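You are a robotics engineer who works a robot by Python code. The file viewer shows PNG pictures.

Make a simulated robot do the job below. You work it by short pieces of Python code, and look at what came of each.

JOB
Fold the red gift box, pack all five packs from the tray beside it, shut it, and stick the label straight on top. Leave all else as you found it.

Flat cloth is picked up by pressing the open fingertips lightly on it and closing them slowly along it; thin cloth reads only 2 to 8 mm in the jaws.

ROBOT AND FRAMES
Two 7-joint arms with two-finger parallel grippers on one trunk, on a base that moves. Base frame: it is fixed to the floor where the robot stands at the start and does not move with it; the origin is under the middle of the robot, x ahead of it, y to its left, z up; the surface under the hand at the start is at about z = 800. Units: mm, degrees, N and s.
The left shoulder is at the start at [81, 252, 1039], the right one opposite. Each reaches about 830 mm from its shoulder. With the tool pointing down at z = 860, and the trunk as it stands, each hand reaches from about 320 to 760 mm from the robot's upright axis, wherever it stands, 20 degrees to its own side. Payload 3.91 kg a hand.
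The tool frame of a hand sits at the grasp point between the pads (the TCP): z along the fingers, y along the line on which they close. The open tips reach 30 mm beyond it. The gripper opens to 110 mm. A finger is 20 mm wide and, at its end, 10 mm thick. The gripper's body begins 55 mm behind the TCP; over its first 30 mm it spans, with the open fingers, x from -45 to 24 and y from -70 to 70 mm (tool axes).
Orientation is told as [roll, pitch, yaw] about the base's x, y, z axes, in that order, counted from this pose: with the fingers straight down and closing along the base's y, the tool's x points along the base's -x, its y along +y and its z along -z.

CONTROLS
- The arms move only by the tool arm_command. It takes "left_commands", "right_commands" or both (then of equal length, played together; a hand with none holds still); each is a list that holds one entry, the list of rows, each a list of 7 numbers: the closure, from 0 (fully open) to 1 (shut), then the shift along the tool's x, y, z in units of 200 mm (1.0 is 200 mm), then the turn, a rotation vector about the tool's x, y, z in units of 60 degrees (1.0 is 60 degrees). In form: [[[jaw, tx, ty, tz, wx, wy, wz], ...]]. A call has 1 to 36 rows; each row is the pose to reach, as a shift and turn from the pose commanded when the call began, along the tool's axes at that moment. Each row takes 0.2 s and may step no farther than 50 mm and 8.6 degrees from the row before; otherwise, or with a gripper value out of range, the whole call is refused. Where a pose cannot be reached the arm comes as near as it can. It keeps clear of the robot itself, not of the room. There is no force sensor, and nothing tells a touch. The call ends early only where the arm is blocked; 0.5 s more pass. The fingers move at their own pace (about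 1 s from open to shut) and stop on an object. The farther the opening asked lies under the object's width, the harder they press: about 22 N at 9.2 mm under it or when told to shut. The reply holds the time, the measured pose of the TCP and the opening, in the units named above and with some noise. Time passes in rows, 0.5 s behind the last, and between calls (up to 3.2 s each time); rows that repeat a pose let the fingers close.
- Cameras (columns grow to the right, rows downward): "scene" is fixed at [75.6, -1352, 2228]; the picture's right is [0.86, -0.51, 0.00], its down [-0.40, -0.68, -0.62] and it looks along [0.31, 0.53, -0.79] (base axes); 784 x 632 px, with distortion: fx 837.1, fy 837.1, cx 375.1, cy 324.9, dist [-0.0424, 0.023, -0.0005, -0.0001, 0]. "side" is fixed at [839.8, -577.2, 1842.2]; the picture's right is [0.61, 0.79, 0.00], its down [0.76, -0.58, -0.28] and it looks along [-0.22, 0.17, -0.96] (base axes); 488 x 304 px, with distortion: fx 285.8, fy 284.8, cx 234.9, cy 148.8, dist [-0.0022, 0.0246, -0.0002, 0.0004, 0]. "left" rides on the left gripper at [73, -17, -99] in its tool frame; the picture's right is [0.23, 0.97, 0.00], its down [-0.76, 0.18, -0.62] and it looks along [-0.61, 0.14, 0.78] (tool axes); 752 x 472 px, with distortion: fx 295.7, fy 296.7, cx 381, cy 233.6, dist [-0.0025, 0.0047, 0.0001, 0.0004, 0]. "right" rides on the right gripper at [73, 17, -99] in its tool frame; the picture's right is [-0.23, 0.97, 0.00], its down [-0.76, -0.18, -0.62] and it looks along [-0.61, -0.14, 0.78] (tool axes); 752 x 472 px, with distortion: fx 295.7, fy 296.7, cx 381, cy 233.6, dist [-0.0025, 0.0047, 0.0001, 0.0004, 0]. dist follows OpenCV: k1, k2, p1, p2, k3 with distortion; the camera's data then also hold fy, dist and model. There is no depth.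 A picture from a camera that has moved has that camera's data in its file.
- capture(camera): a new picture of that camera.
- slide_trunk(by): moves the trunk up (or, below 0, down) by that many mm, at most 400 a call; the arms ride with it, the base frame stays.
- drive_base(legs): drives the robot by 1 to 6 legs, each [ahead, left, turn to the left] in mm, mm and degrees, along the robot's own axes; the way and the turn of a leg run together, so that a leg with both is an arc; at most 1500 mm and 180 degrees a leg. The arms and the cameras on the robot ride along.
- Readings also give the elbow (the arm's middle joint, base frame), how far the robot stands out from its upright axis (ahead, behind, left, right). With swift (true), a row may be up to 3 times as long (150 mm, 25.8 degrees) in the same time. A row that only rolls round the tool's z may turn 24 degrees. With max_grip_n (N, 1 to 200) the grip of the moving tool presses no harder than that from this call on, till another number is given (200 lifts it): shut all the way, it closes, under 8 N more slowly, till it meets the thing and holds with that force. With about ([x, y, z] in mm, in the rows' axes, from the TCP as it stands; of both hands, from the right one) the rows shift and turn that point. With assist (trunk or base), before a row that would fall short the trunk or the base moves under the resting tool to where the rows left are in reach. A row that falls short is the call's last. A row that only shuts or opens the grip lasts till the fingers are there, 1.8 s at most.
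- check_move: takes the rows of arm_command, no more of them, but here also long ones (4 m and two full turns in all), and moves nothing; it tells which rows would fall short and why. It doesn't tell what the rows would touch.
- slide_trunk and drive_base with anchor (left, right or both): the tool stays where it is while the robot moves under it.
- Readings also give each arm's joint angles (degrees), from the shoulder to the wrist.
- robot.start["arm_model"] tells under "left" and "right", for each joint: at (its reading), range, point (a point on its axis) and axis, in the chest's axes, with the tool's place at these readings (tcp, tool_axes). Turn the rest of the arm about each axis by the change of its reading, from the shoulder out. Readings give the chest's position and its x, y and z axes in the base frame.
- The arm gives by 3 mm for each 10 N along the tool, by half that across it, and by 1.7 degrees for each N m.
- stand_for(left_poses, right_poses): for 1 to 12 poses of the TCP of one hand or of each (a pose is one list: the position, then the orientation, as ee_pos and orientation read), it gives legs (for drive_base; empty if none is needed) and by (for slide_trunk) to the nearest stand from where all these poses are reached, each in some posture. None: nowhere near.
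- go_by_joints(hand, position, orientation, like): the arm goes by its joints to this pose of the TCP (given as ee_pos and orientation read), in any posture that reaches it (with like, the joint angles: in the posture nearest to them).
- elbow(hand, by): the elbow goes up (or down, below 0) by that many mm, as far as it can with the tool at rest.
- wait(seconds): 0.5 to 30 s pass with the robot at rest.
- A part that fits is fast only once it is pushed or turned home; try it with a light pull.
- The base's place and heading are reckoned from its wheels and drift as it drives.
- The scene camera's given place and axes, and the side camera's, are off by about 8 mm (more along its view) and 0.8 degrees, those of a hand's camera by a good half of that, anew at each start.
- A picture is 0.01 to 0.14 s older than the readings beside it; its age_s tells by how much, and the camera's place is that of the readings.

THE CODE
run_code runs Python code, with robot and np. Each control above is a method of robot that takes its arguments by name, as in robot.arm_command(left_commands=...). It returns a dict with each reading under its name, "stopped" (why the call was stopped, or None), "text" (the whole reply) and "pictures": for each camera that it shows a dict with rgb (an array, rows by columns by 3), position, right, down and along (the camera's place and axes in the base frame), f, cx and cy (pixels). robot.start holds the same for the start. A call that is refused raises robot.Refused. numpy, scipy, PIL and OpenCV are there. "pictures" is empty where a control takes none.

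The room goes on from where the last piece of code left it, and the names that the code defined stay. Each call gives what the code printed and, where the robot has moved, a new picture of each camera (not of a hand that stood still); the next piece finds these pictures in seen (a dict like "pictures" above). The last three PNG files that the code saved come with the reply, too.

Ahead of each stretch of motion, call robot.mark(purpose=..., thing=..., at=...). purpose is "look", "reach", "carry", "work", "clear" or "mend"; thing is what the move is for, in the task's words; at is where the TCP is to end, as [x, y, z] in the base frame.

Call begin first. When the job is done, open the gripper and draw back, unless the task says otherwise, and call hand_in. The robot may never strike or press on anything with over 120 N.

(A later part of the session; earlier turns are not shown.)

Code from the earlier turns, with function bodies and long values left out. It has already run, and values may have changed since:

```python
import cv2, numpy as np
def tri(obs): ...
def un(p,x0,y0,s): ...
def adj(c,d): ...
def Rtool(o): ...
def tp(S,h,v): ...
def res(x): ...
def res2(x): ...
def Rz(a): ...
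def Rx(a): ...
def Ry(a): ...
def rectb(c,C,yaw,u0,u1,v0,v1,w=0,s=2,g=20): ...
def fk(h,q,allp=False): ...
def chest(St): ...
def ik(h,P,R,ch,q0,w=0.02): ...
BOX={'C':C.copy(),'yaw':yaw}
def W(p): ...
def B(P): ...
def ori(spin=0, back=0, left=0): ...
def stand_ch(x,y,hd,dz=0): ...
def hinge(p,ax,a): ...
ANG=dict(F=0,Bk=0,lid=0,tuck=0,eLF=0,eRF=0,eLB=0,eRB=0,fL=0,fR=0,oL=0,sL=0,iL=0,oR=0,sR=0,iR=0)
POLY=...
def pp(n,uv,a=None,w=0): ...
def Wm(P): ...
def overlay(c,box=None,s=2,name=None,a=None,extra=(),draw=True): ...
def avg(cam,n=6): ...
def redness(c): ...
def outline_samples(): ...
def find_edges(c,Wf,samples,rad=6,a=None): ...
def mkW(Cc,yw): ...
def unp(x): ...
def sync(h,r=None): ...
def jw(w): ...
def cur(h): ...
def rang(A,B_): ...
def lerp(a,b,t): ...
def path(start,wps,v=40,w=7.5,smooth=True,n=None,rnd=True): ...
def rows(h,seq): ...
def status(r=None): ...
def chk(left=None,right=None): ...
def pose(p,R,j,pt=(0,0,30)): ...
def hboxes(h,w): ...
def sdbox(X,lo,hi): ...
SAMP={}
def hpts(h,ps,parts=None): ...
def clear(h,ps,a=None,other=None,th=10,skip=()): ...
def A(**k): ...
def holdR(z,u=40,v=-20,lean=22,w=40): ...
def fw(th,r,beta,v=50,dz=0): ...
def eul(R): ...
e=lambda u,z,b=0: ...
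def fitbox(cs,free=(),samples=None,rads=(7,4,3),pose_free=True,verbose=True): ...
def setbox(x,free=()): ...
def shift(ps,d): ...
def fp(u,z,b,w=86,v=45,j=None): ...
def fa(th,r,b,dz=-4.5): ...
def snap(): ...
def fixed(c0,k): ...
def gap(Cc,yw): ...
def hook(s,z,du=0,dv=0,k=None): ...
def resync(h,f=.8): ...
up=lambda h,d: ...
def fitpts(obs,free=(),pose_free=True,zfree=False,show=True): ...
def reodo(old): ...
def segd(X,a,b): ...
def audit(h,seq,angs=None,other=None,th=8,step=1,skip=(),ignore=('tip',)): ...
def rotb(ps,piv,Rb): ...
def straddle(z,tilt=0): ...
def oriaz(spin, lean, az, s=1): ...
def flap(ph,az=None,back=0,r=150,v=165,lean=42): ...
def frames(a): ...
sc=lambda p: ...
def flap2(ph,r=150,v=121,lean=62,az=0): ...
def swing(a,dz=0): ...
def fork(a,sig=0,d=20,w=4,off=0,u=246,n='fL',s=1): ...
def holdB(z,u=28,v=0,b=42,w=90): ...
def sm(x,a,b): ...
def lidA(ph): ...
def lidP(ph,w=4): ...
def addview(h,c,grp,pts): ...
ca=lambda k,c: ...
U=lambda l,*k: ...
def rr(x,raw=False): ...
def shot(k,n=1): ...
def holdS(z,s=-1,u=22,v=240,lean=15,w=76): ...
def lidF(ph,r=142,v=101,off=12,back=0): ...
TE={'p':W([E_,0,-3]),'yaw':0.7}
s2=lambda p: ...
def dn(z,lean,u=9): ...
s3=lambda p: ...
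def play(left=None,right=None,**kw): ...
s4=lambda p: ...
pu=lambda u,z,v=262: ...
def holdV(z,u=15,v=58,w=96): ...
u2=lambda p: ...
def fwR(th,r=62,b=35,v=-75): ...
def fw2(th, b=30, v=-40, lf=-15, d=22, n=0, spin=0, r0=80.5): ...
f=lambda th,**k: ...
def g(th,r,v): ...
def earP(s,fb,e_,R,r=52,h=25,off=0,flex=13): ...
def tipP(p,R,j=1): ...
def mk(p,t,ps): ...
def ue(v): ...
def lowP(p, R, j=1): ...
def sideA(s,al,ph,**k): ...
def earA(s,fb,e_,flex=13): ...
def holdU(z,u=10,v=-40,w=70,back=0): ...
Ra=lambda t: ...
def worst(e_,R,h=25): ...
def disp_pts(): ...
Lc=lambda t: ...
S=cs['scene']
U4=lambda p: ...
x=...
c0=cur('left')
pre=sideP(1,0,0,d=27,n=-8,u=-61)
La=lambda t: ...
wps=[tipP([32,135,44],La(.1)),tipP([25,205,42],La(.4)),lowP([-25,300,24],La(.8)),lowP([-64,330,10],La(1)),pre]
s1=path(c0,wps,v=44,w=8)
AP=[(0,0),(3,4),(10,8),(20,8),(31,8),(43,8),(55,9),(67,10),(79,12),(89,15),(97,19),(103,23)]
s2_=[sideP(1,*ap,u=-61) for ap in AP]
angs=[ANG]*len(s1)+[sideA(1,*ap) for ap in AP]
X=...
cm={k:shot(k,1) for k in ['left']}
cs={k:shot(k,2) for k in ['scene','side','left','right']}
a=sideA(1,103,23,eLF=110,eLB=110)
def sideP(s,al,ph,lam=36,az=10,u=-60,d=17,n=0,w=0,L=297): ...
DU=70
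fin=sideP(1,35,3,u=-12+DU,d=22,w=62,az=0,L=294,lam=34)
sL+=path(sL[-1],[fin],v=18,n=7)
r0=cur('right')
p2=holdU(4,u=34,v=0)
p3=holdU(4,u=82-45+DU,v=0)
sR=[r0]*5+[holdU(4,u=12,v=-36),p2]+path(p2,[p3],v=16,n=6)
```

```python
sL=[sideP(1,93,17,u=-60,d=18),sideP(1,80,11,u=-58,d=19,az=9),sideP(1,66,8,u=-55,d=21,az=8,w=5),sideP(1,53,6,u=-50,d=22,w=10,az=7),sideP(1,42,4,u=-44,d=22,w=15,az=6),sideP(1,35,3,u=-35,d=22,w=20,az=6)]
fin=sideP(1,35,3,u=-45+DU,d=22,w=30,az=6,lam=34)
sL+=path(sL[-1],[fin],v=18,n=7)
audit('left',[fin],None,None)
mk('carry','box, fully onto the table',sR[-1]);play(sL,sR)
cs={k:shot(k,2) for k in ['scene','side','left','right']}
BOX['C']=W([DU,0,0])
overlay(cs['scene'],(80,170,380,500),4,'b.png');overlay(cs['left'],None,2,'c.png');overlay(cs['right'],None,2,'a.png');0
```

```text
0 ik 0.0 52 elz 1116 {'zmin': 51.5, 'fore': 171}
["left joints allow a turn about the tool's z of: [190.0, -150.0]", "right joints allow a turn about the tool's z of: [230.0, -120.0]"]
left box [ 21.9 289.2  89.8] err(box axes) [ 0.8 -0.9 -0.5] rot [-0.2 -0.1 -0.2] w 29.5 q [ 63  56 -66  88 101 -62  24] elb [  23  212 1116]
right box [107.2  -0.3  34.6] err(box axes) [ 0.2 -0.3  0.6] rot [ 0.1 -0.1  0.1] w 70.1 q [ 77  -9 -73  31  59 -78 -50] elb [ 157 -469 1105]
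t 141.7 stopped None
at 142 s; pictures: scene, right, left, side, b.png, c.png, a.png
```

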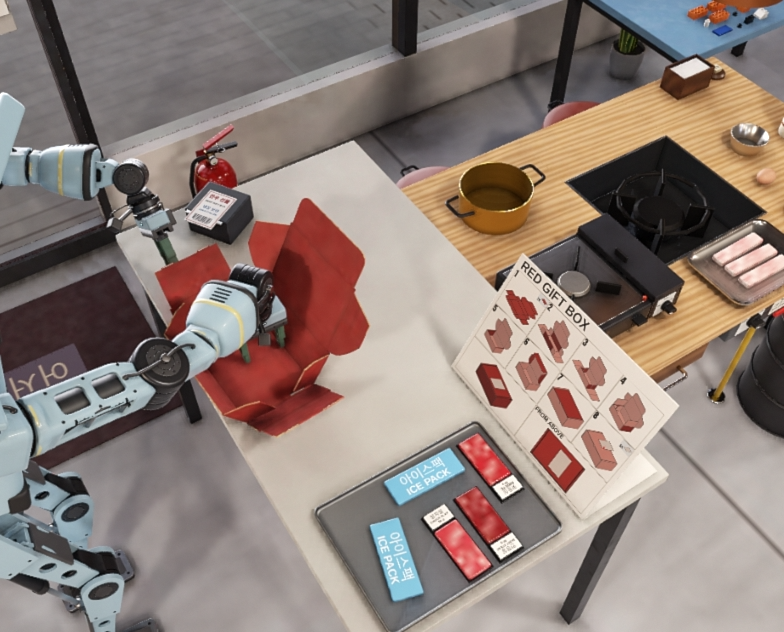

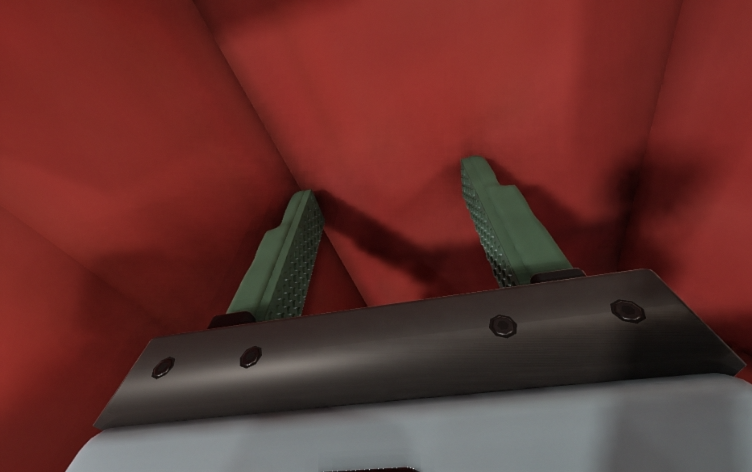

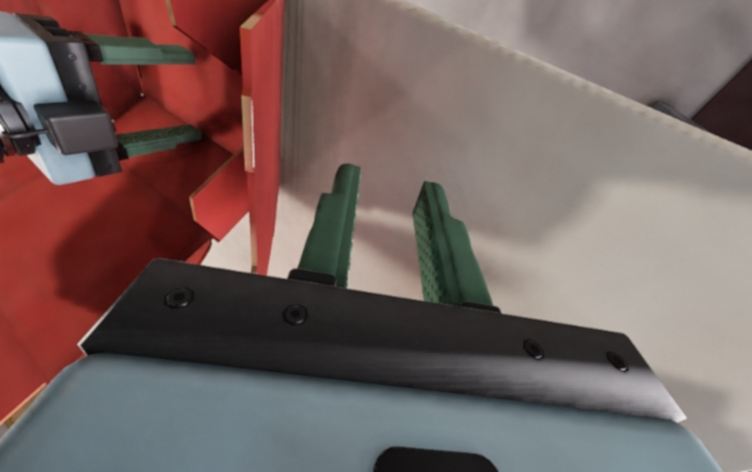

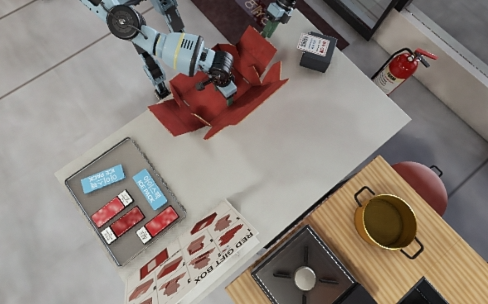

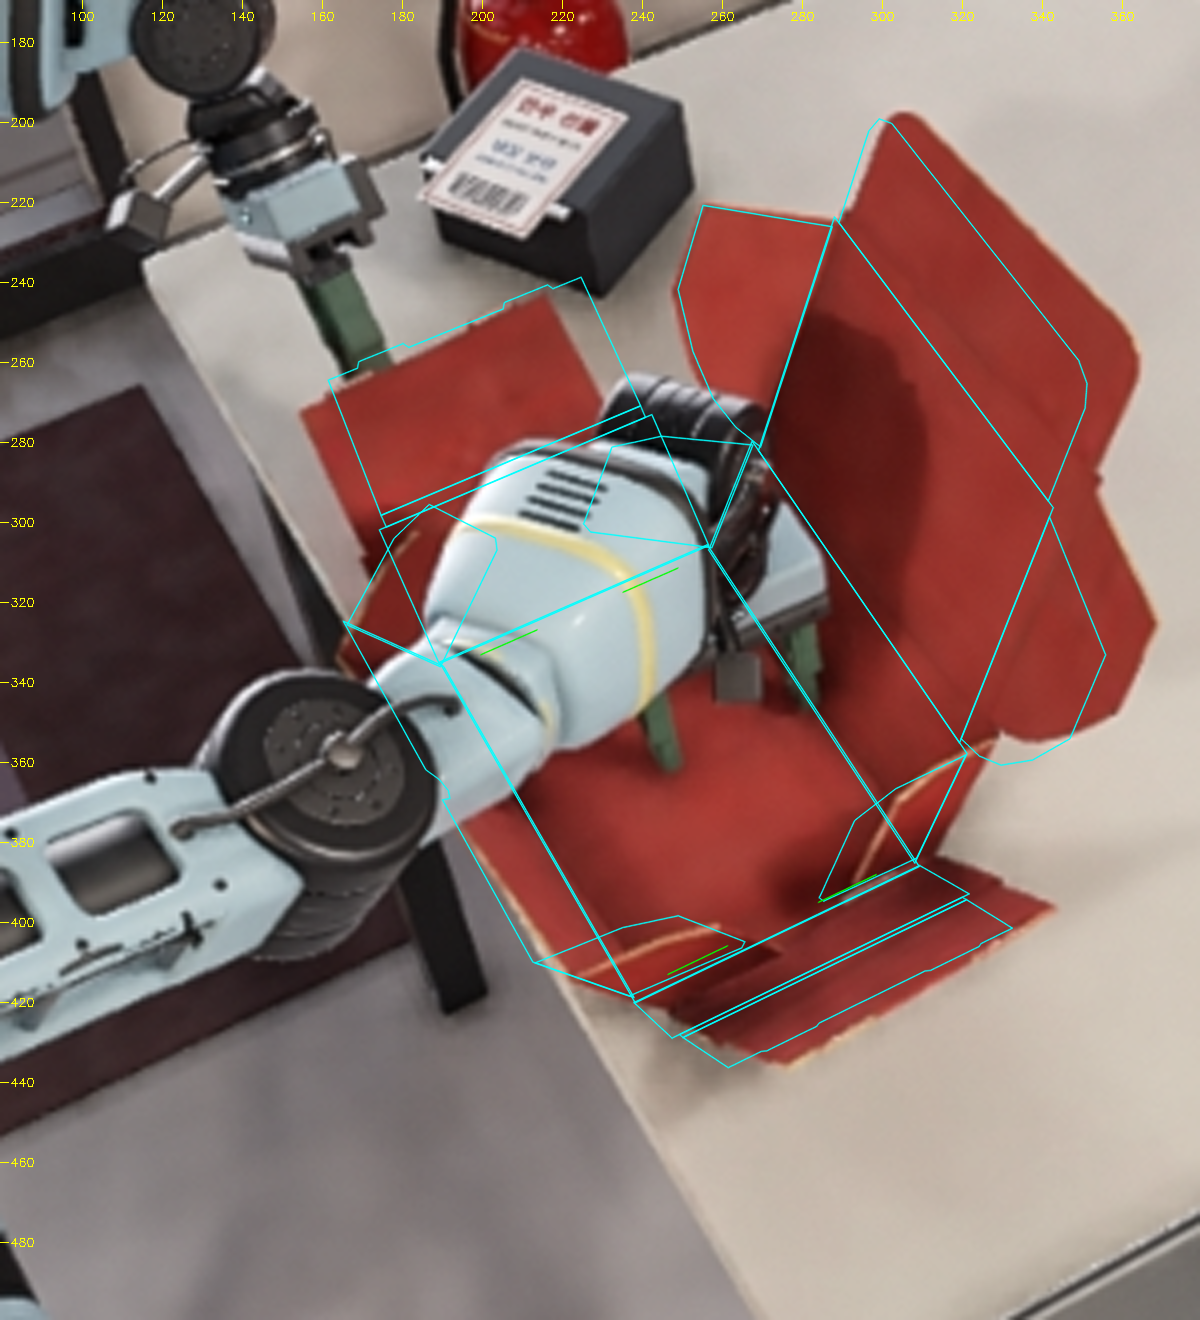

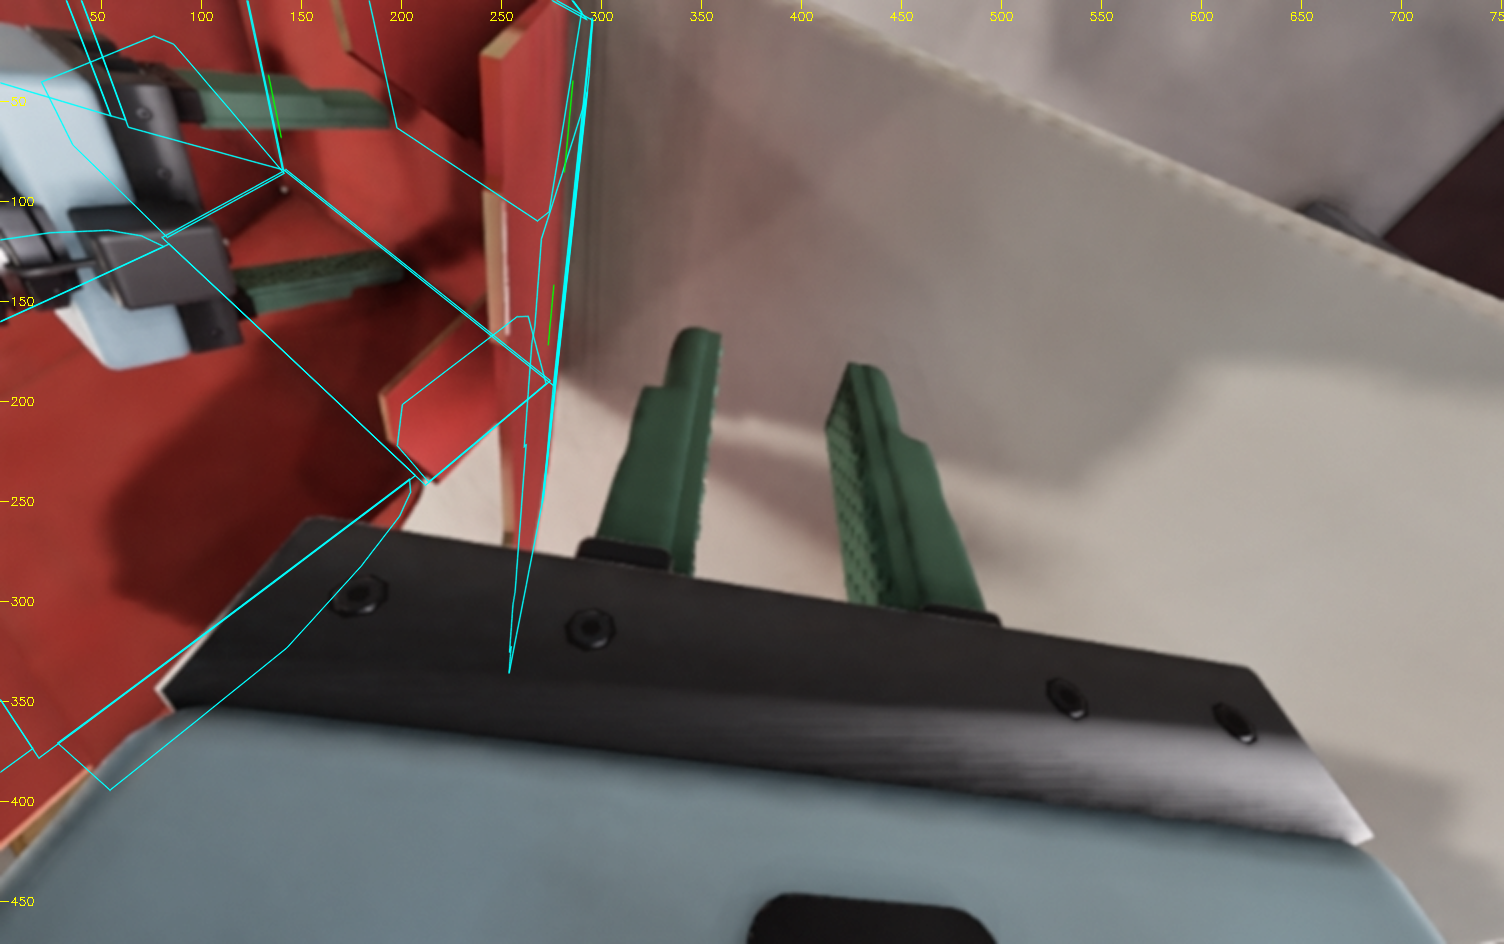

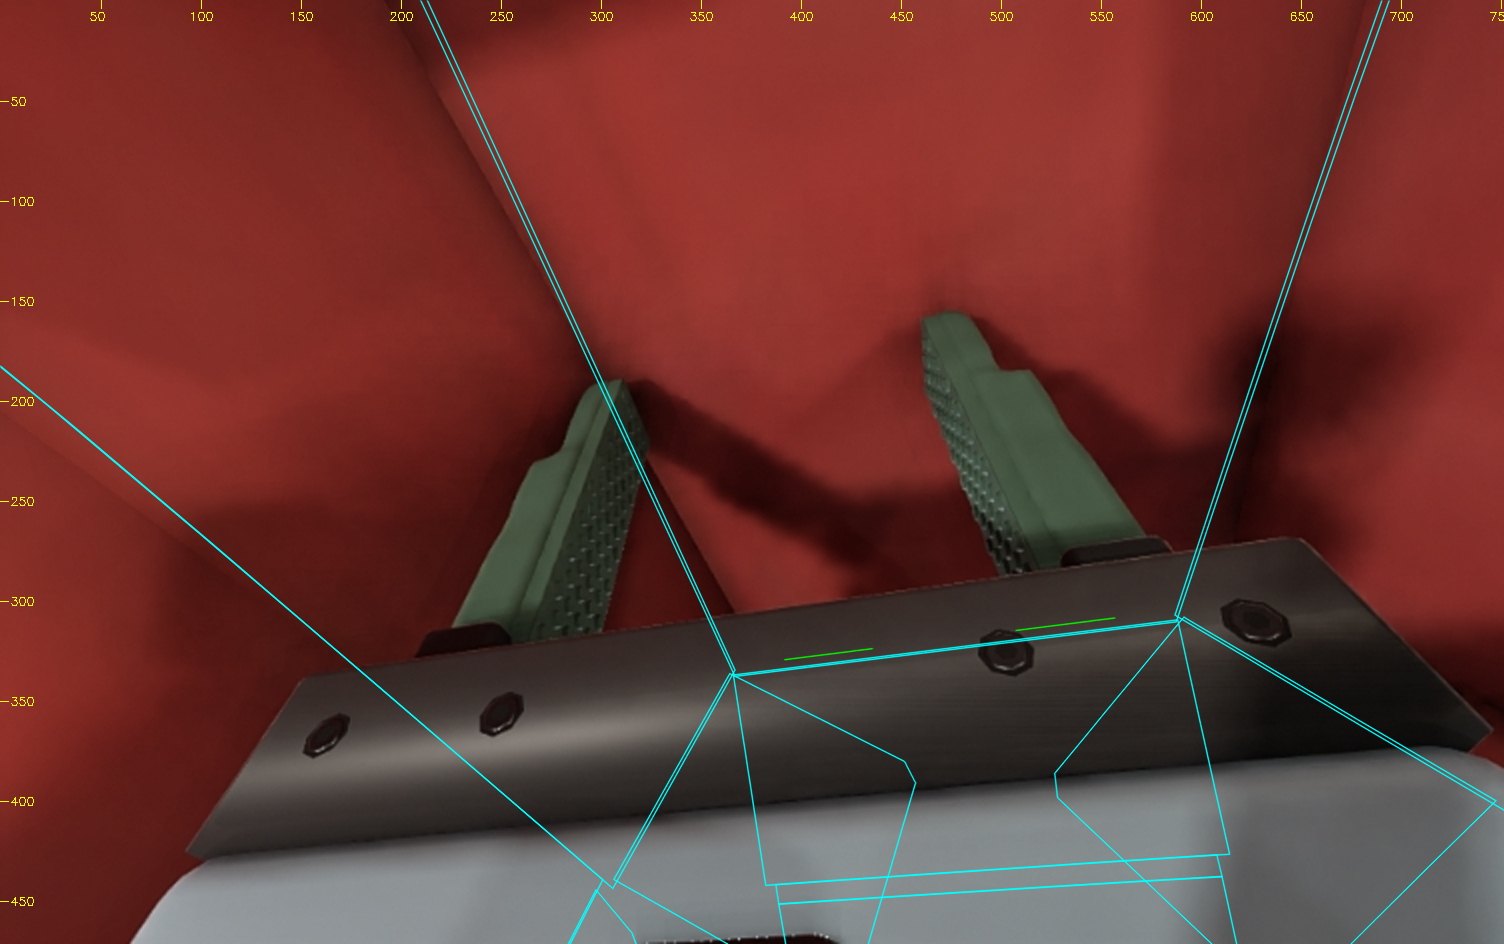

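```python
cs={k:shot(k,4) for k in ['scene','side','left','right']}
S,L,D=cs['scene'],cs['left'],cs['side'];U4=lambda p:un(p,80,170,4);U2=lambda p:un(p,0,0,2)
obs=[(S,'iL',(-75,294),U4((299,411))),(S,'iL',(75,294),U4((545,294))),(S,'oL',(-82,208.5),U4((361,560))),(S,'eLF',(-144,201.5),U4((416,532))),(S,'F',(-162,125),U4((340,657))),
(S,'F',(-162,-125),U4((575,980))),(S,'eRF',(-144,-201.5),U4((720,927))),(S,'eRF',(-86,-200),U4((780,955))),(S,'eRB',(144,-201.5),U4((898,797))),(S,'Bk',(161,-125),U4((999,735))),
(S,'iR',(75,-294),U4((1056,908))),(S,'iR',(-75,-294),U4((788,1064))),(S,'oR',(82,-208.5),U4((1003,879))),(S,'oR',(82,-128.5),U4((935,855))),(S,'fR',(288,-188),U4((1157,623))),(S,'fL',(288,188),U4((702,205))),(S,'fL',(232,188),U4((673,290))),(S,'lid',(320,-117),U4((1100,478))),
(L,'base',(81.5,-126),U2((284,189))),(L,'iL',(-75,294,0),U2((481,53))),(L,'eLB',(144,201.5),U2((381,394))),(L,'eLB',(156,177),U2((388,440))),(L,'Bk',(161,125),U2((432,483))),(L,'eLF',(-144,201.5),U2((345,52))),(L,'oL',(82,130,-3),U2((557,372)))]
fr=('F','Bk','lid','fL','eLF','eRF','eLB','eRB','oL','oR','iL')
x=fitpts(obs,free=fr);setbox(x,fr);print(BOX)
overlay(S,(80,170,380,500),4,'b.png');overlay(L,None,2,'c.png');overlay(D,(120,0,320,170),6,'a.png');0
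```

```text
shift [ 0.9 -7.6  0. ] yaw 5.71 dz 0.0 {'F': 57.2, 'Bk': 56.4, 'lid': 5.8, 'fL': 36.5, 'eLF': 67.2, 'eRF': 64.3, 'eLB': 76.0, 'eRB': 74.6, 'oL': 43.0, 'oR': 39.5, 'iL': 2.1} res [1.2 0.2 0.6 2.1 1.6 1.5 0.6 1.7 0.2 1.  0.6 1.1 1.4 1.9 0.5 0.9 1.  1.8
 1.5 0.1 0.2 0.9 2.2 1.2 1.3]
{'C': array([ 362.44, -307.18,  803.96]), 'yaw': np.float64(5.710559955415386)}
at 142 s; pictures: b.png, c.png, a.png
```

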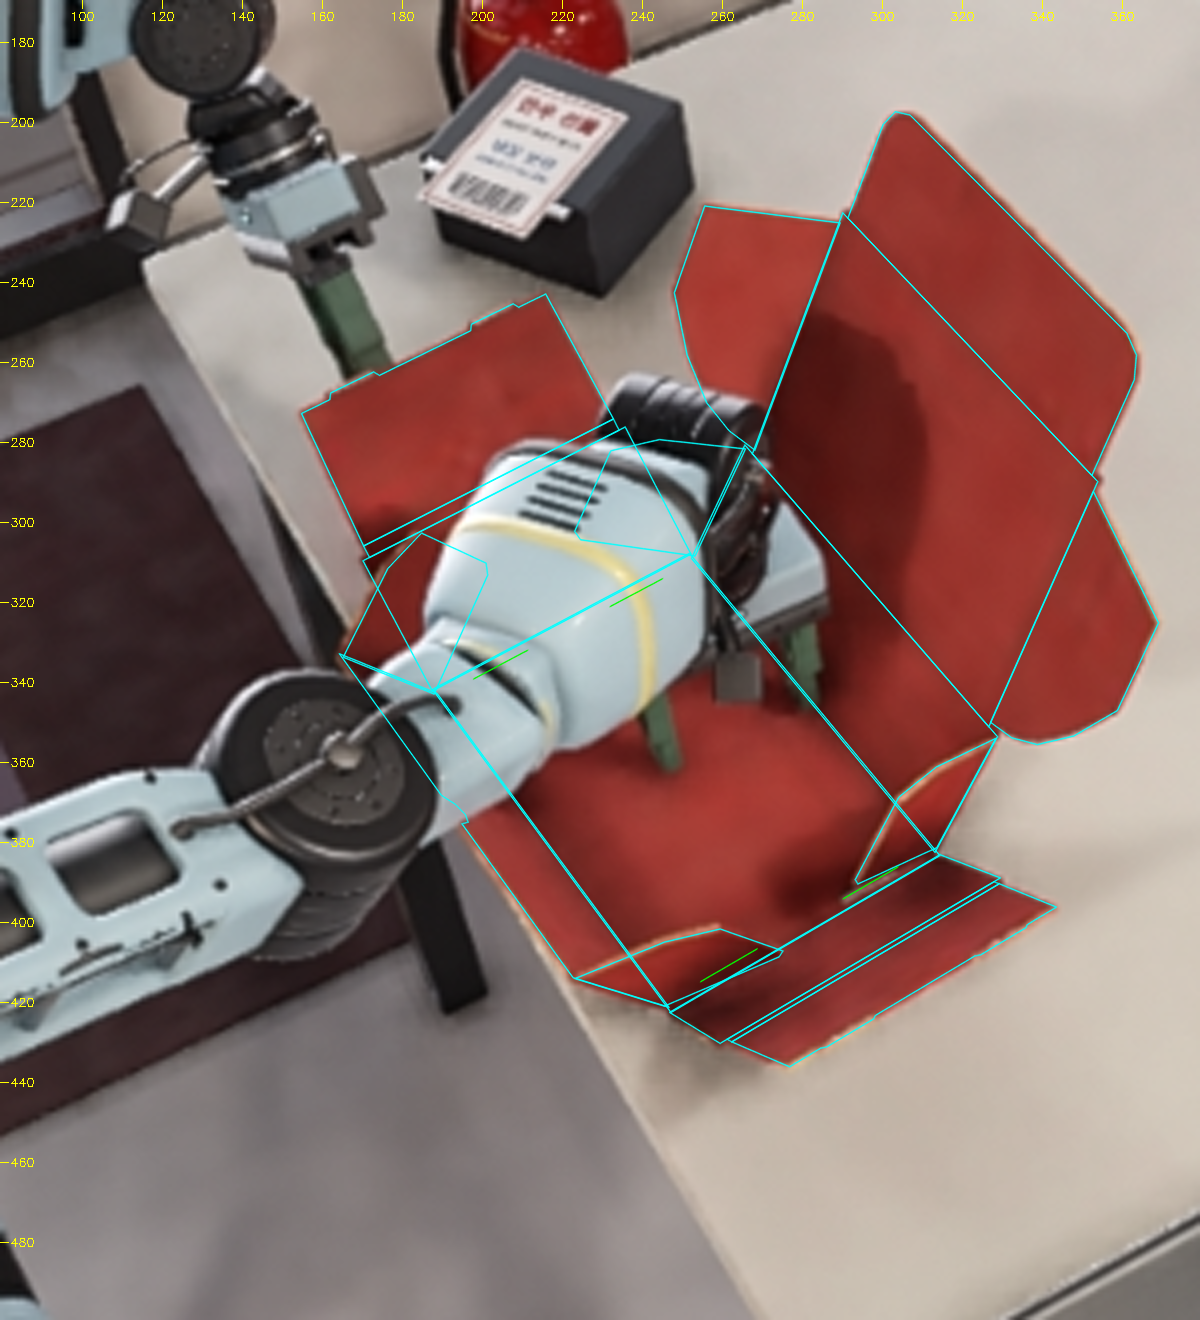

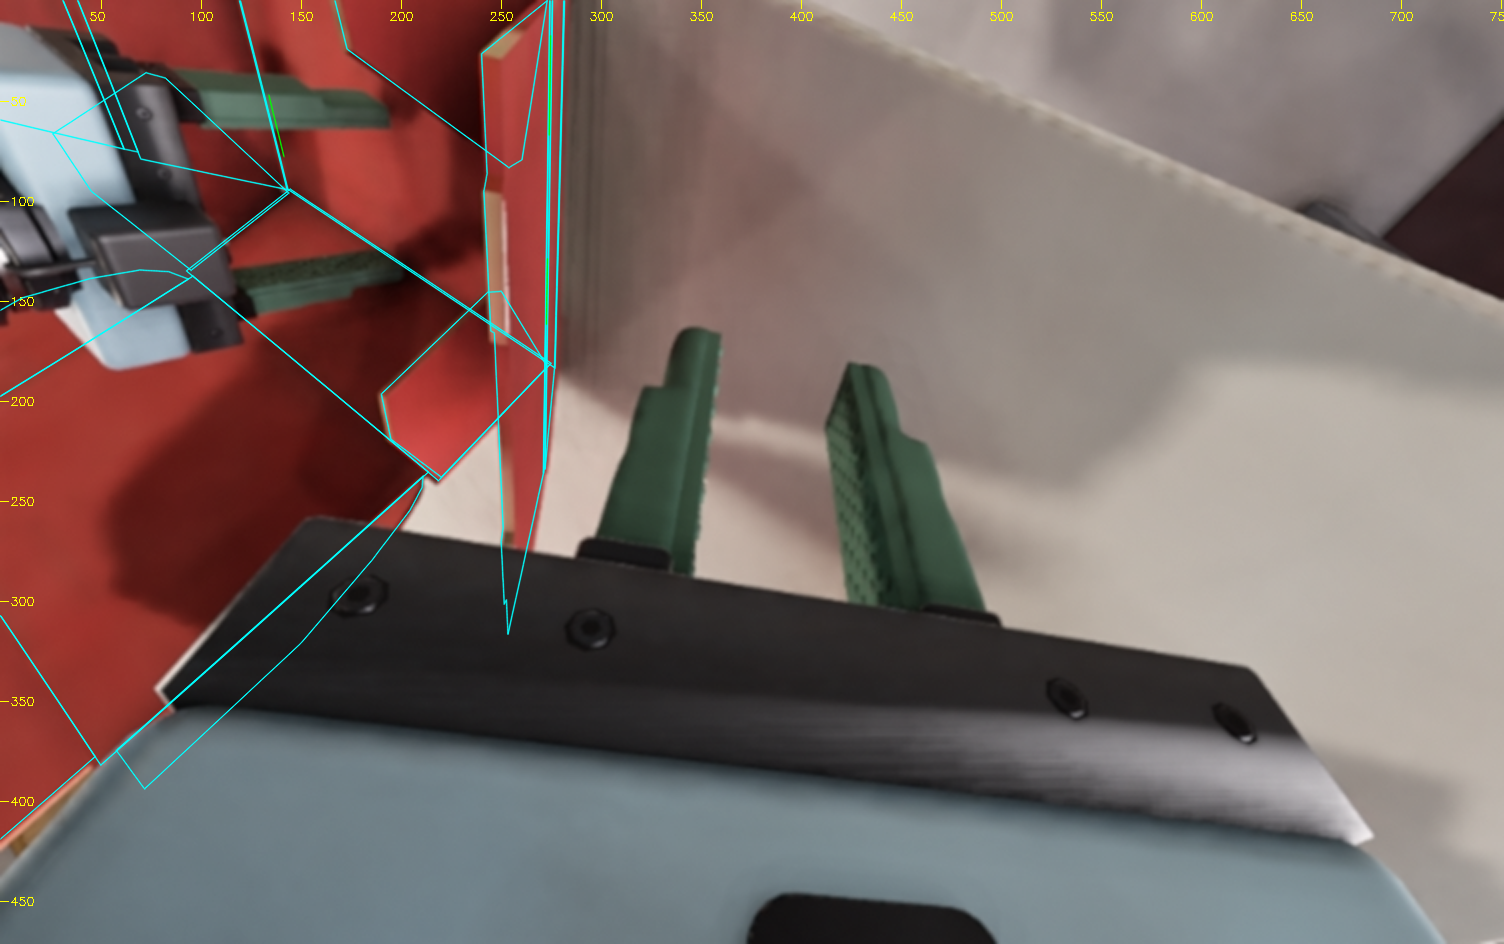

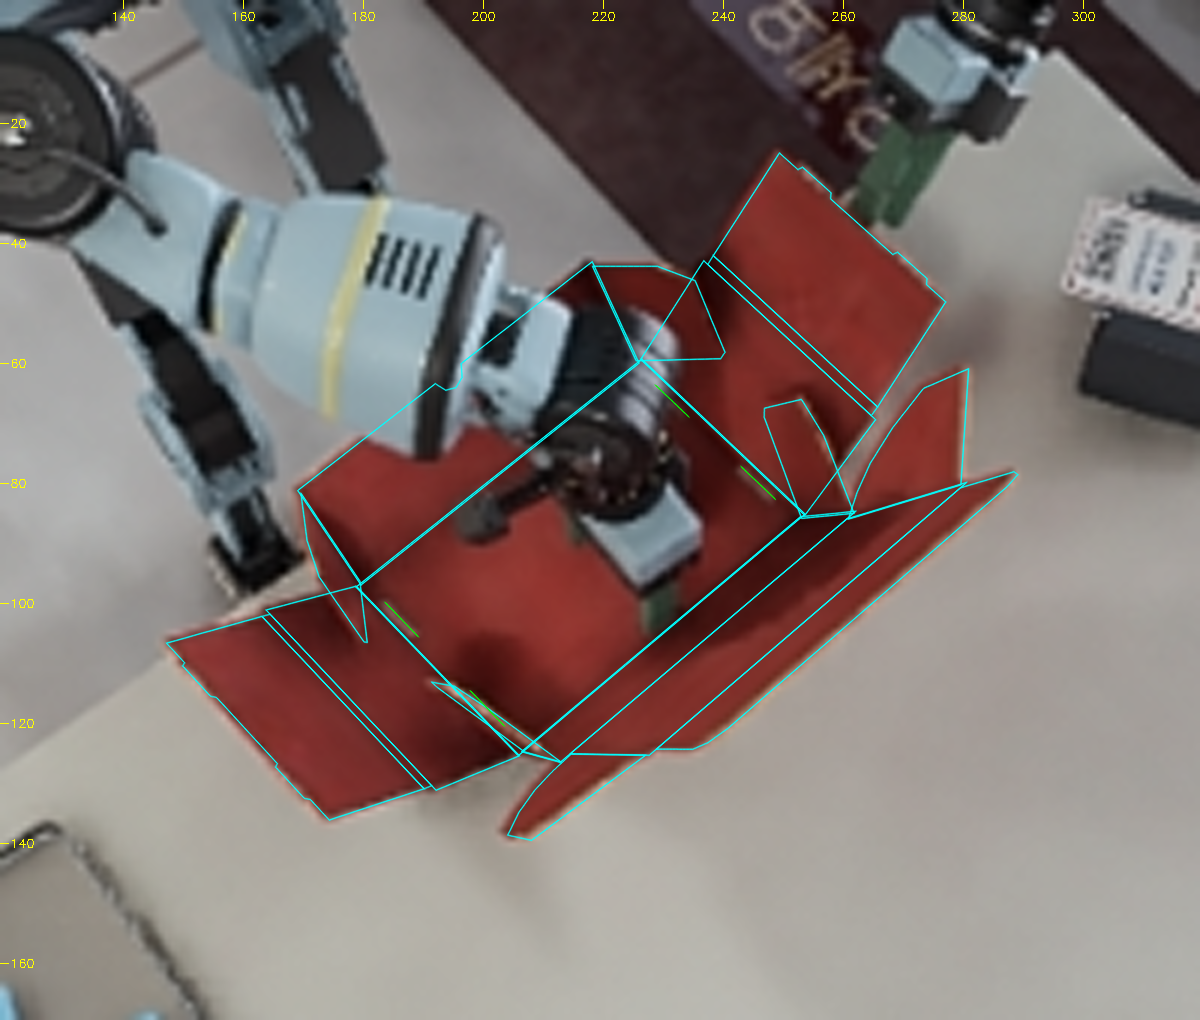

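```python
ANG.update(sL=1,iL=1)
def earTop(n,a):
    fb=-1 if n[2]=='F' else 1;s=1 if n[1]=='L' else -1
    pl=np.array([(159,125),(156,177),(144,201.5)])*[fb,s]
    uv=np.r_[np.linspace(pl[0],pl[1],53),np.linspace(pl[1],pl[2],28)]
    return pp(n,uv,a,-1.5)
def pressP(uF,v,lean,w,a,dz=0,yaw=0):
    # front finger's pad edge at u=uF; height so that its end face just touches the right front ear's top
    R=ori(90+yaw,lean,0);ps=pose([uF,v,200],R,jw(w),(0,w/2,30))
    X=(Wm(earTop('eRF',a))-ps[0])@R
    t=np.linspace(0,150,3001);best=None
    up=R.T@[0,0,1]
    for d in t:
        Y=X+d*up
        if ((Y[:,1]>w/2+.7)&(Y[:,1]<w/2+9.3)&(Y[:,2]<30)).any(): best=d;break
    return shift(ps,[0,0,-best+dz])
print('front finger is +y?',(ori(90,0,0)@[0,1,0]).round(2))
def padU(th,e_,r): return pp('eRF',[(-(159-3*r/52),-(125+r))],A(F=th,eRF=e_),-1.5)[0]
ST1=[(57,64.3,40),(60,65,40),(66,68,41),(73,72,43),(80,77,47),(86,81,51),(90.6,83,53)]
PR=[]
for th,e_,r in ST1:
    p=padU(th,e_,r);a=A(F=th,eRF=e_);v=p[1]-1.5
    ps=pressP(p[0],v,12,105,a,0,yaw=2);PR.append(ps)
    print(th,p.round(1),'pad edge',B(ps[0]+ps[1]@[0,52.5,30]).round(1),'back pad',B(ps[0]+ps[1]@[0,-52.5,30]).round(1),{k:v for k,v in clear('right',ps,a,None,8).items()})
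r0=cur('right');above=shift(PR[0],[-2,0,5])
Ra=lambda t: lerp(r0,above,t)[1]
wps=[shift(r0,[-14,-4,40]),tipP([-10,-70,112],Ra(.6),jw(85)),shift(above,[3,12,22]),above]
sR=path(r0,wps,v=42,w=8)
audit('right',sR,None,cur('left'),th=10,ignore=('xx',));chk(None,sR+PR)
```

```text
front finger is +y? [-1.  -0.1  0. ]
57 [ -92.4 -142.8   81.6] pad edge [ -92.4 -144.3   81.2] back pad [  10.2 -140.6  103.1] {'tip+:eRF': 0.3, 'zmin': 79.1}
60 [ -87.9 -142.4   82.1] pad edge [ -87.9 -143.9   81.9] back pad [  14.8 -140.2  103.7] {'tip+:eRF': 0.3, 'zmin': 79.7}
66 [ -77.5 -140.8   83. ] pad edge [ -77.5 -142.3   82.8] back pad [  25.1 -138.7  104.7] {'tip+:eRF': -0.1, 'zmin': 80.7}
73 [ -64.5 -138.8   82.7] pad edge [ -64.5 -140.3   82.6] back pad [  38.2 -136.6  104.4] {'tip+:eRF': -0.0, 'zmin': 80.4}
80 [ -49.5 -136.1   80.6] pad edge [ -49.5 -137.6   81.4] back pad [  53.1 -133.9  103.2] {'tip+:eRF': -0.1, 'zmin': 79.2}
86 [ -36.5 -133.5   76.9] pad edge [ -36.5 -135.    78.6] back pad [  66.1 -131.3  100.5] {'tip+:eRF': 0.2, 'zmin': 76.5}
90.6 [ -28.2 -132.    72.9] pad edge [ -28.2 -133.5   75.3] back pad [  74.5 -129.8   97.2] {'tip-:eRB': 7.8, 'tip+:eRF': -0.2, 'zmin': 73.2}
0 ik 0.0 19 elz 1114 {'zmin': 25.8, 'fore': 135}
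1 ik 0.0 28 elz 1131 {'zmin': 55.9, 'fore': 150}
2 ik 0.0 35 elz 1153 {'zmin': 79.7, 'fore': 167}
3 ik 0.0 35 elz 1167 {'zmin': 98.3, 'fore': 183}
4 ik 0.0 36 elz 1176 {'zmin': 105.9, 'fore': 187}
5 ik 0.0 38 elz 1175 {'zmin': 97.3, 'fore': 179}
6 ik 0.0 39 elz 1169 {'tip+:eRF': 5.2, 'zmin': 84.1, 'fore': 168}
14 rows: every row is in reach
at 142 s; pictures: scene, side
```

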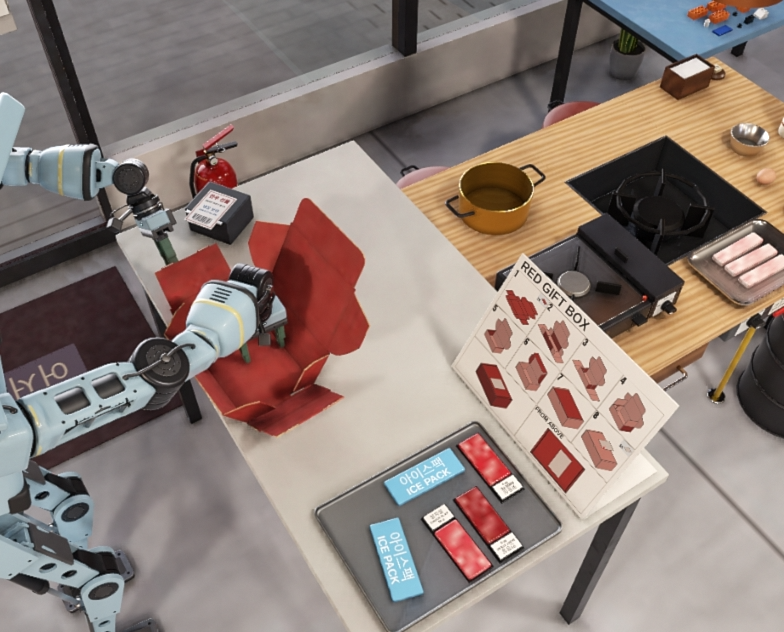

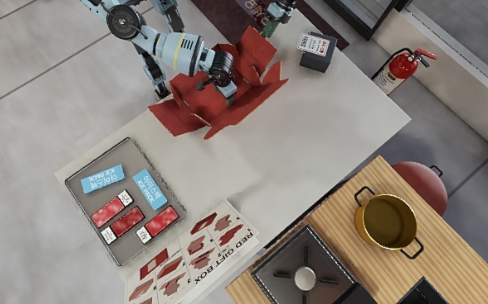

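```python
def mkPR():
    out=[]
    for th,e_,r in ST1:
        p=padU(th,e_,r);out.append(pressP(p[0],p[1]-1.5,12,105,A(F=th,eRF=e_),0,yaw=-2))
    return out
PR=mkPR();above=shift(PR[0],[-2,0,5])
wps=[shift(r0,[-14,-4,40]),tipP([-10,-70,112],Ra(.6),jw(85)),shift(above,[3,12,22]),above]
sR=path(r0,wps,v=42,w=8)
mk('reach','right ears of the box',sR[-1]);play(None,sR)
cs={k:shot(k,3) for k in ['scene','side','left','right']}
overlay(cs['scene'],(80,170,380,500),4,'b.png');overlay(cs['left'],None,2,'c.png');overlay(cs['right'],None,2,'a.png');0
```

```text
["right joints allow a turn about the tool's z of: [260.0, -150.0]"]
left box [-21.1 300.7  89.3] err(box axes) [ 0.9 -0.4 -1. ] rot [-0.2 -0.1 -0.2] w 29.5 q [ 63  56 -66  87 101 -62  24] elb [  20  212 1116]
right box [ -49.6 -146.7  128.3] err(box axes) [-0.3 -0.6  1.8] rot [ 0.2 -0.1 -0.3] w 105.3 q [ 74  34 -72 100  57 -88 -32] elb [ 116 -720 1105]
t 144.3 stopped None
at 144 s; pictures: scene, right, side, b.png, c.png, a.png
```

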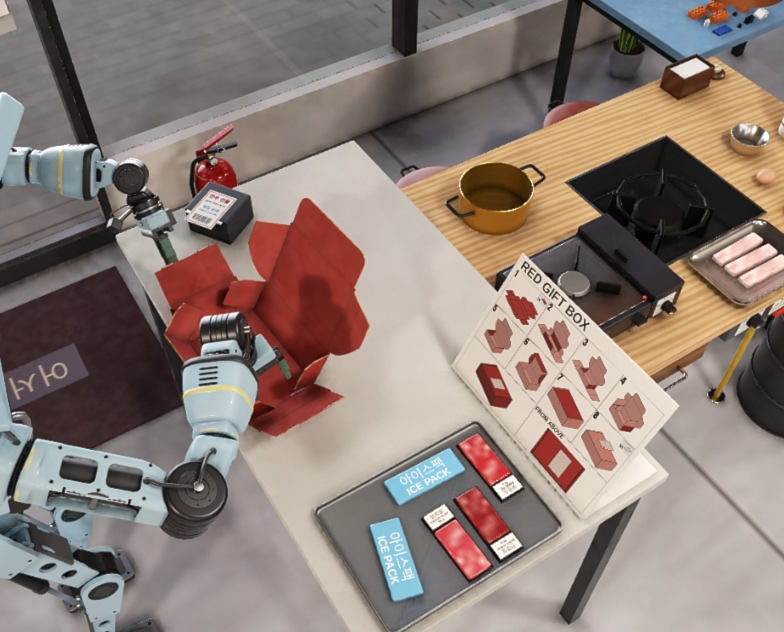

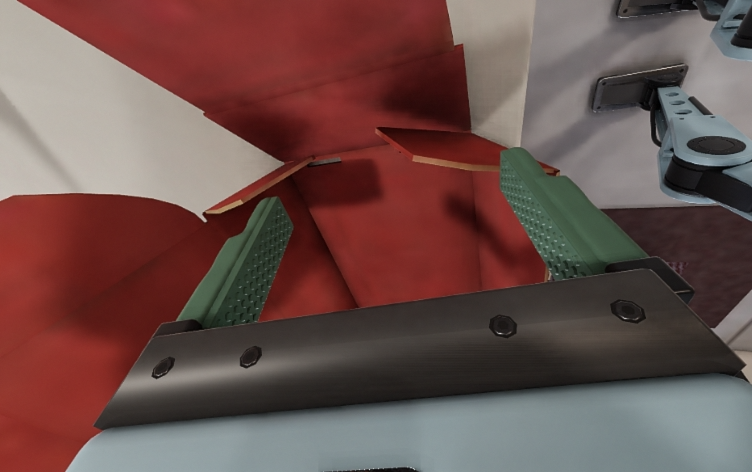

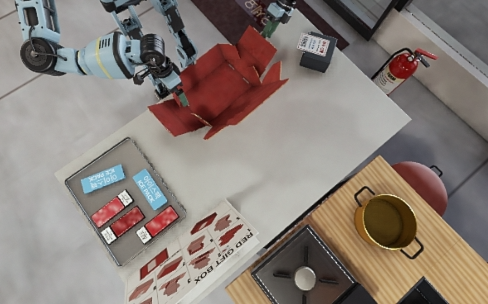

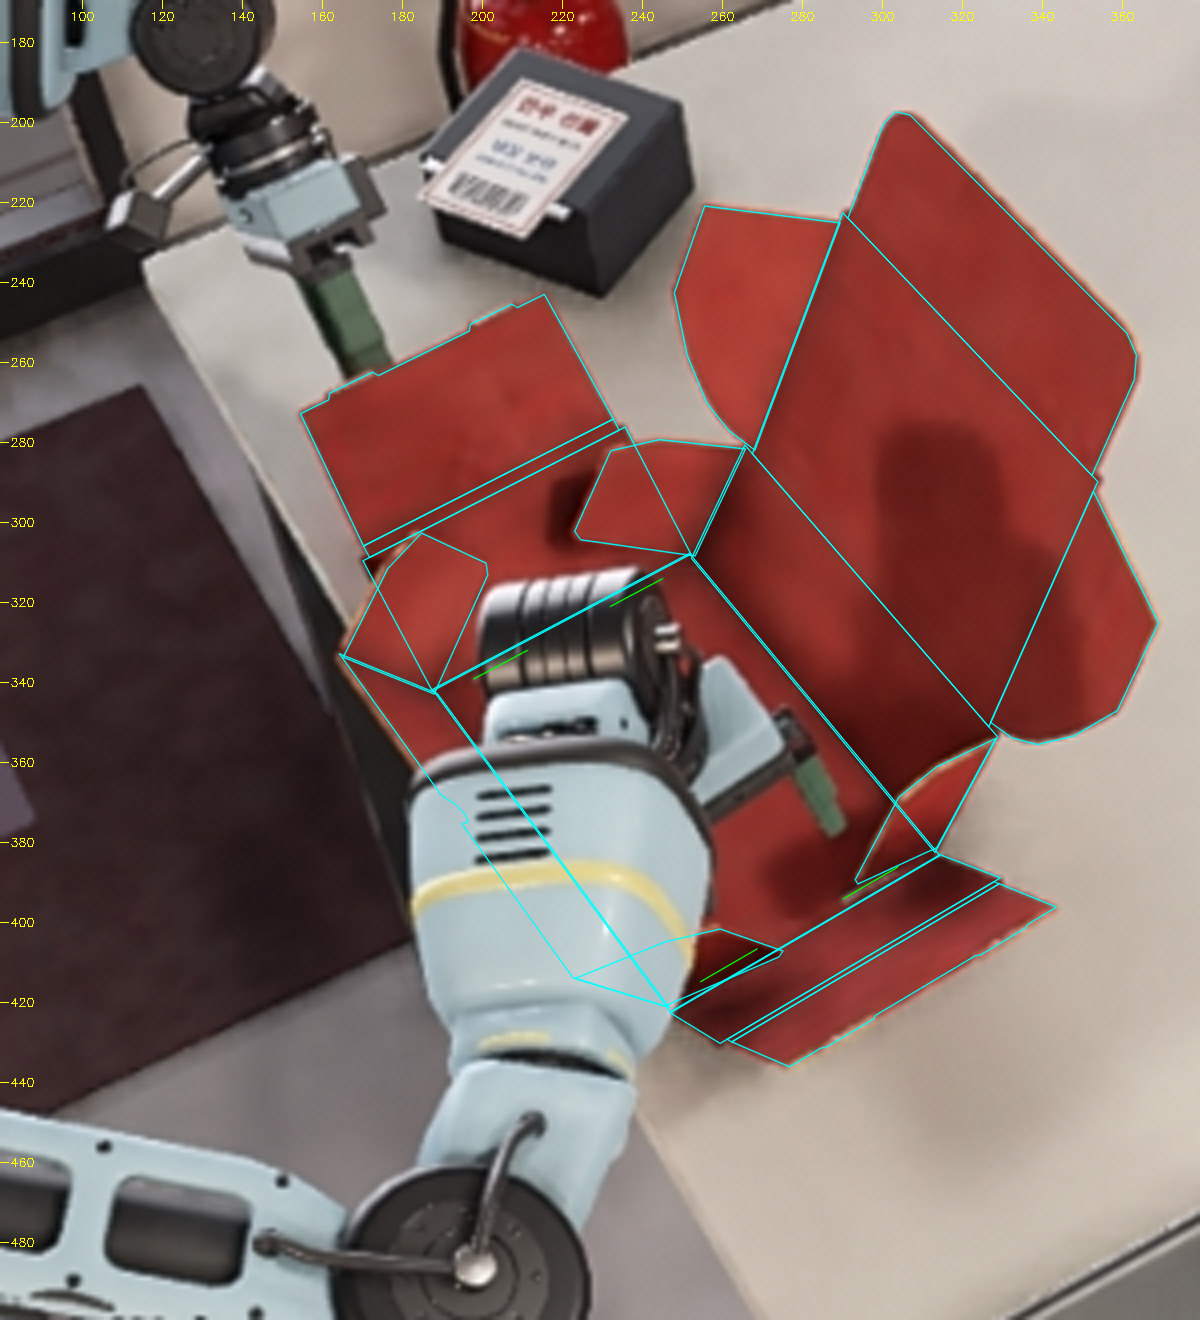

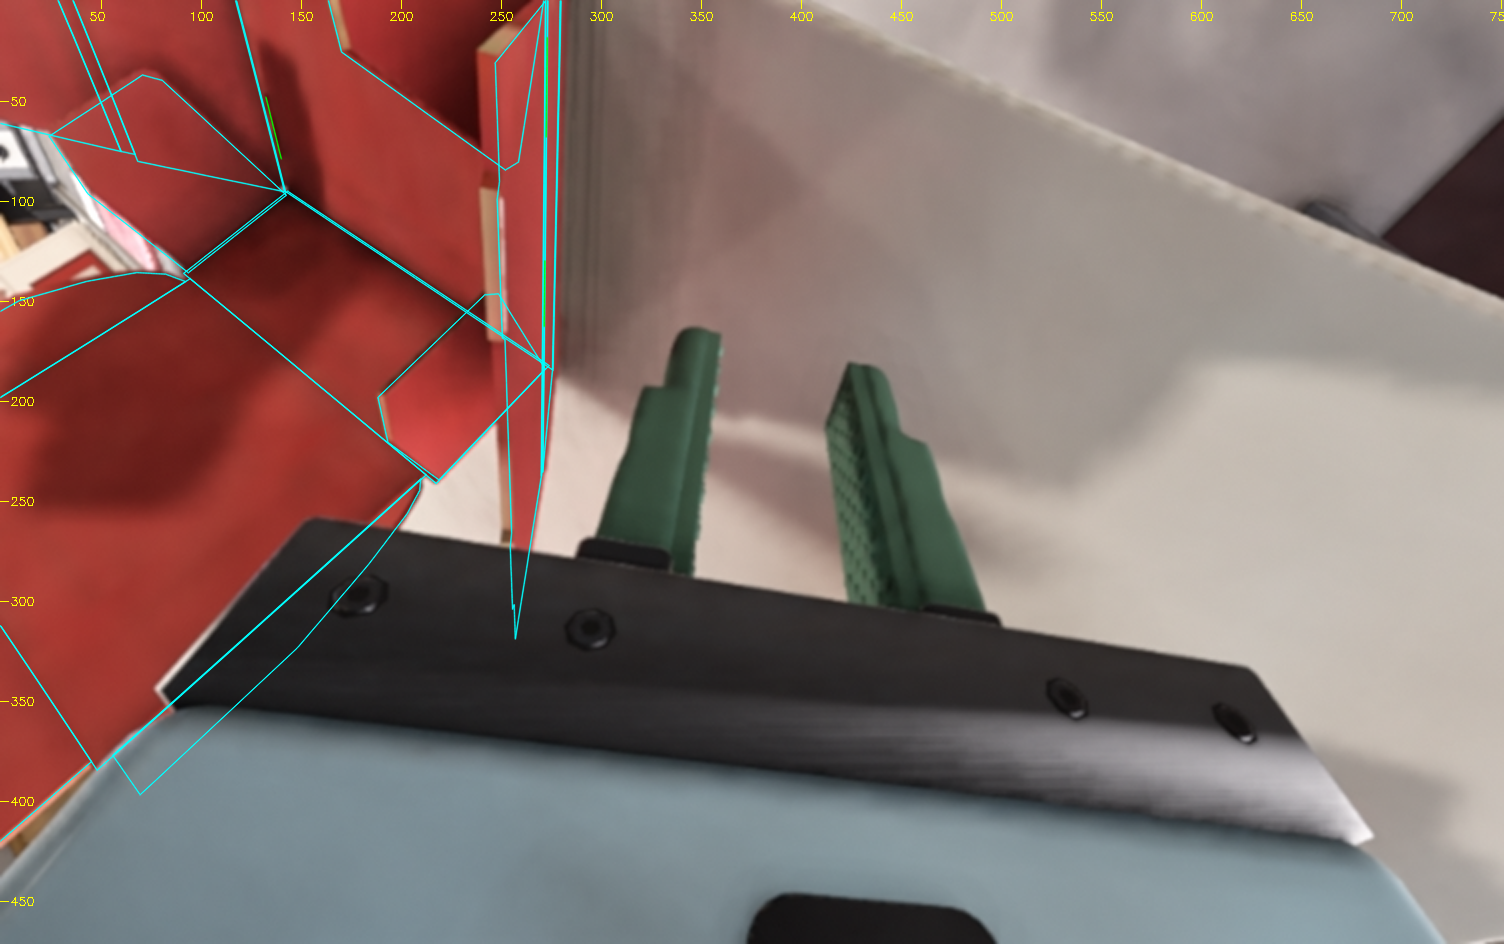

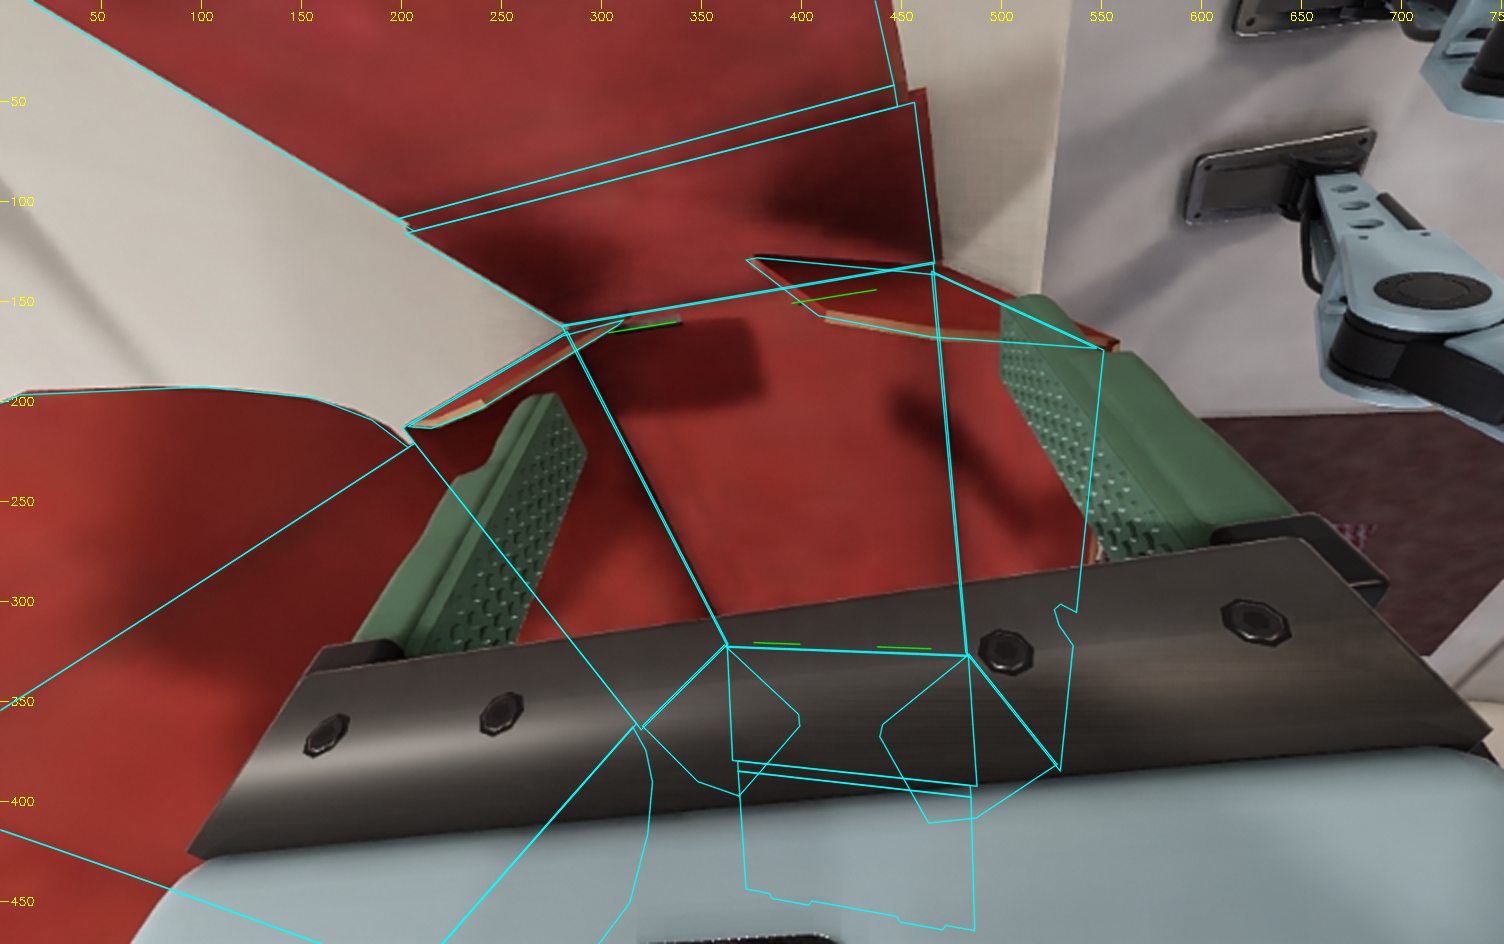

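```python
sR=[shift(p,[-1,0,-3]) for p in PR]+[shift(PR[-1],[-1,0,-6.5]),shift(PR[-1],[-1,0,-9.5])]
AP=[(39,2),(44,2),(48,3),(53,4),(58,5),(62,6),(66,6),(69,7),(72,7)]
ws=[30,32,38,46,54,62,62,62,62]
sL=[sideP(1,*ap,lam=34,az=0,u=u,d=22,w=w,L=294) for ap,w,u in zip(AP,ws,np.linspace(-19,-14,9))]
audit('left',sL,[sideA(1,*ap) for ap in AP],sR,th=8,step=2)
mk('work','front wall and ears of the box',sR[-1]);play(sL,sR)
cs={k:shot(k,3) for k in ['scene','side','left','right']}
a=sideA(1,72,7,F=90.6,eRF=83,eLF=88)
overlay(cs['scene'],(80,170,380,500),4,'b.png',a);overlay(cs['left'],None,2,'c.png',a);overlay(cs['right'],None,2,'a.png',a);0
```

```text
0 ik 0.0 52 elz 1115 {'fin-:iL': 1.9, 'zmin': 57.6, 'fore': 178}
2 ik 0.0 51 elz 1118 {'fin-:iL': 2.9, 'zmin': 72.8, 'fore': 179}
4 ik 0.0 50 elz 1119 {'fin-:iL': 4.3, 'zmin': 81.0, 'fore': 183}
6 ik 0.0 49 elz 1118 {'fin-:iL': 6.8, 'zmin': 85.9, 'fore': 187}
8 ik 0.0 49 elz 1117 {'zmin': 91.1, 'fore': 190}
["left joints allow a turn about the tool's z of: [210.0, -130.0]", "right joints allow a turn about the tool's z of: [260.0, -140.0]"]
left box [-14.3 219.8 141.5] err(box axes) [-0.3  1.3  2.7] rot [-0.   0.  -0.2] w 62.2 q [ 70  49 -66  92  95 -66  38] elb [  60  185 1120]
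right box [  15.7 -136.2  113.6] err(box axes) [-0.2 -0.9  7.5] rot [ 0.1  0.9 -0. ] w 105.3 q [ 76  25 -72  80  57 -84 -42] elb [ 143 -670 1106]
t 147.2 stopped None
at 147 s; pictures: scene, right, left, side, b.png, c.png, a.png
```

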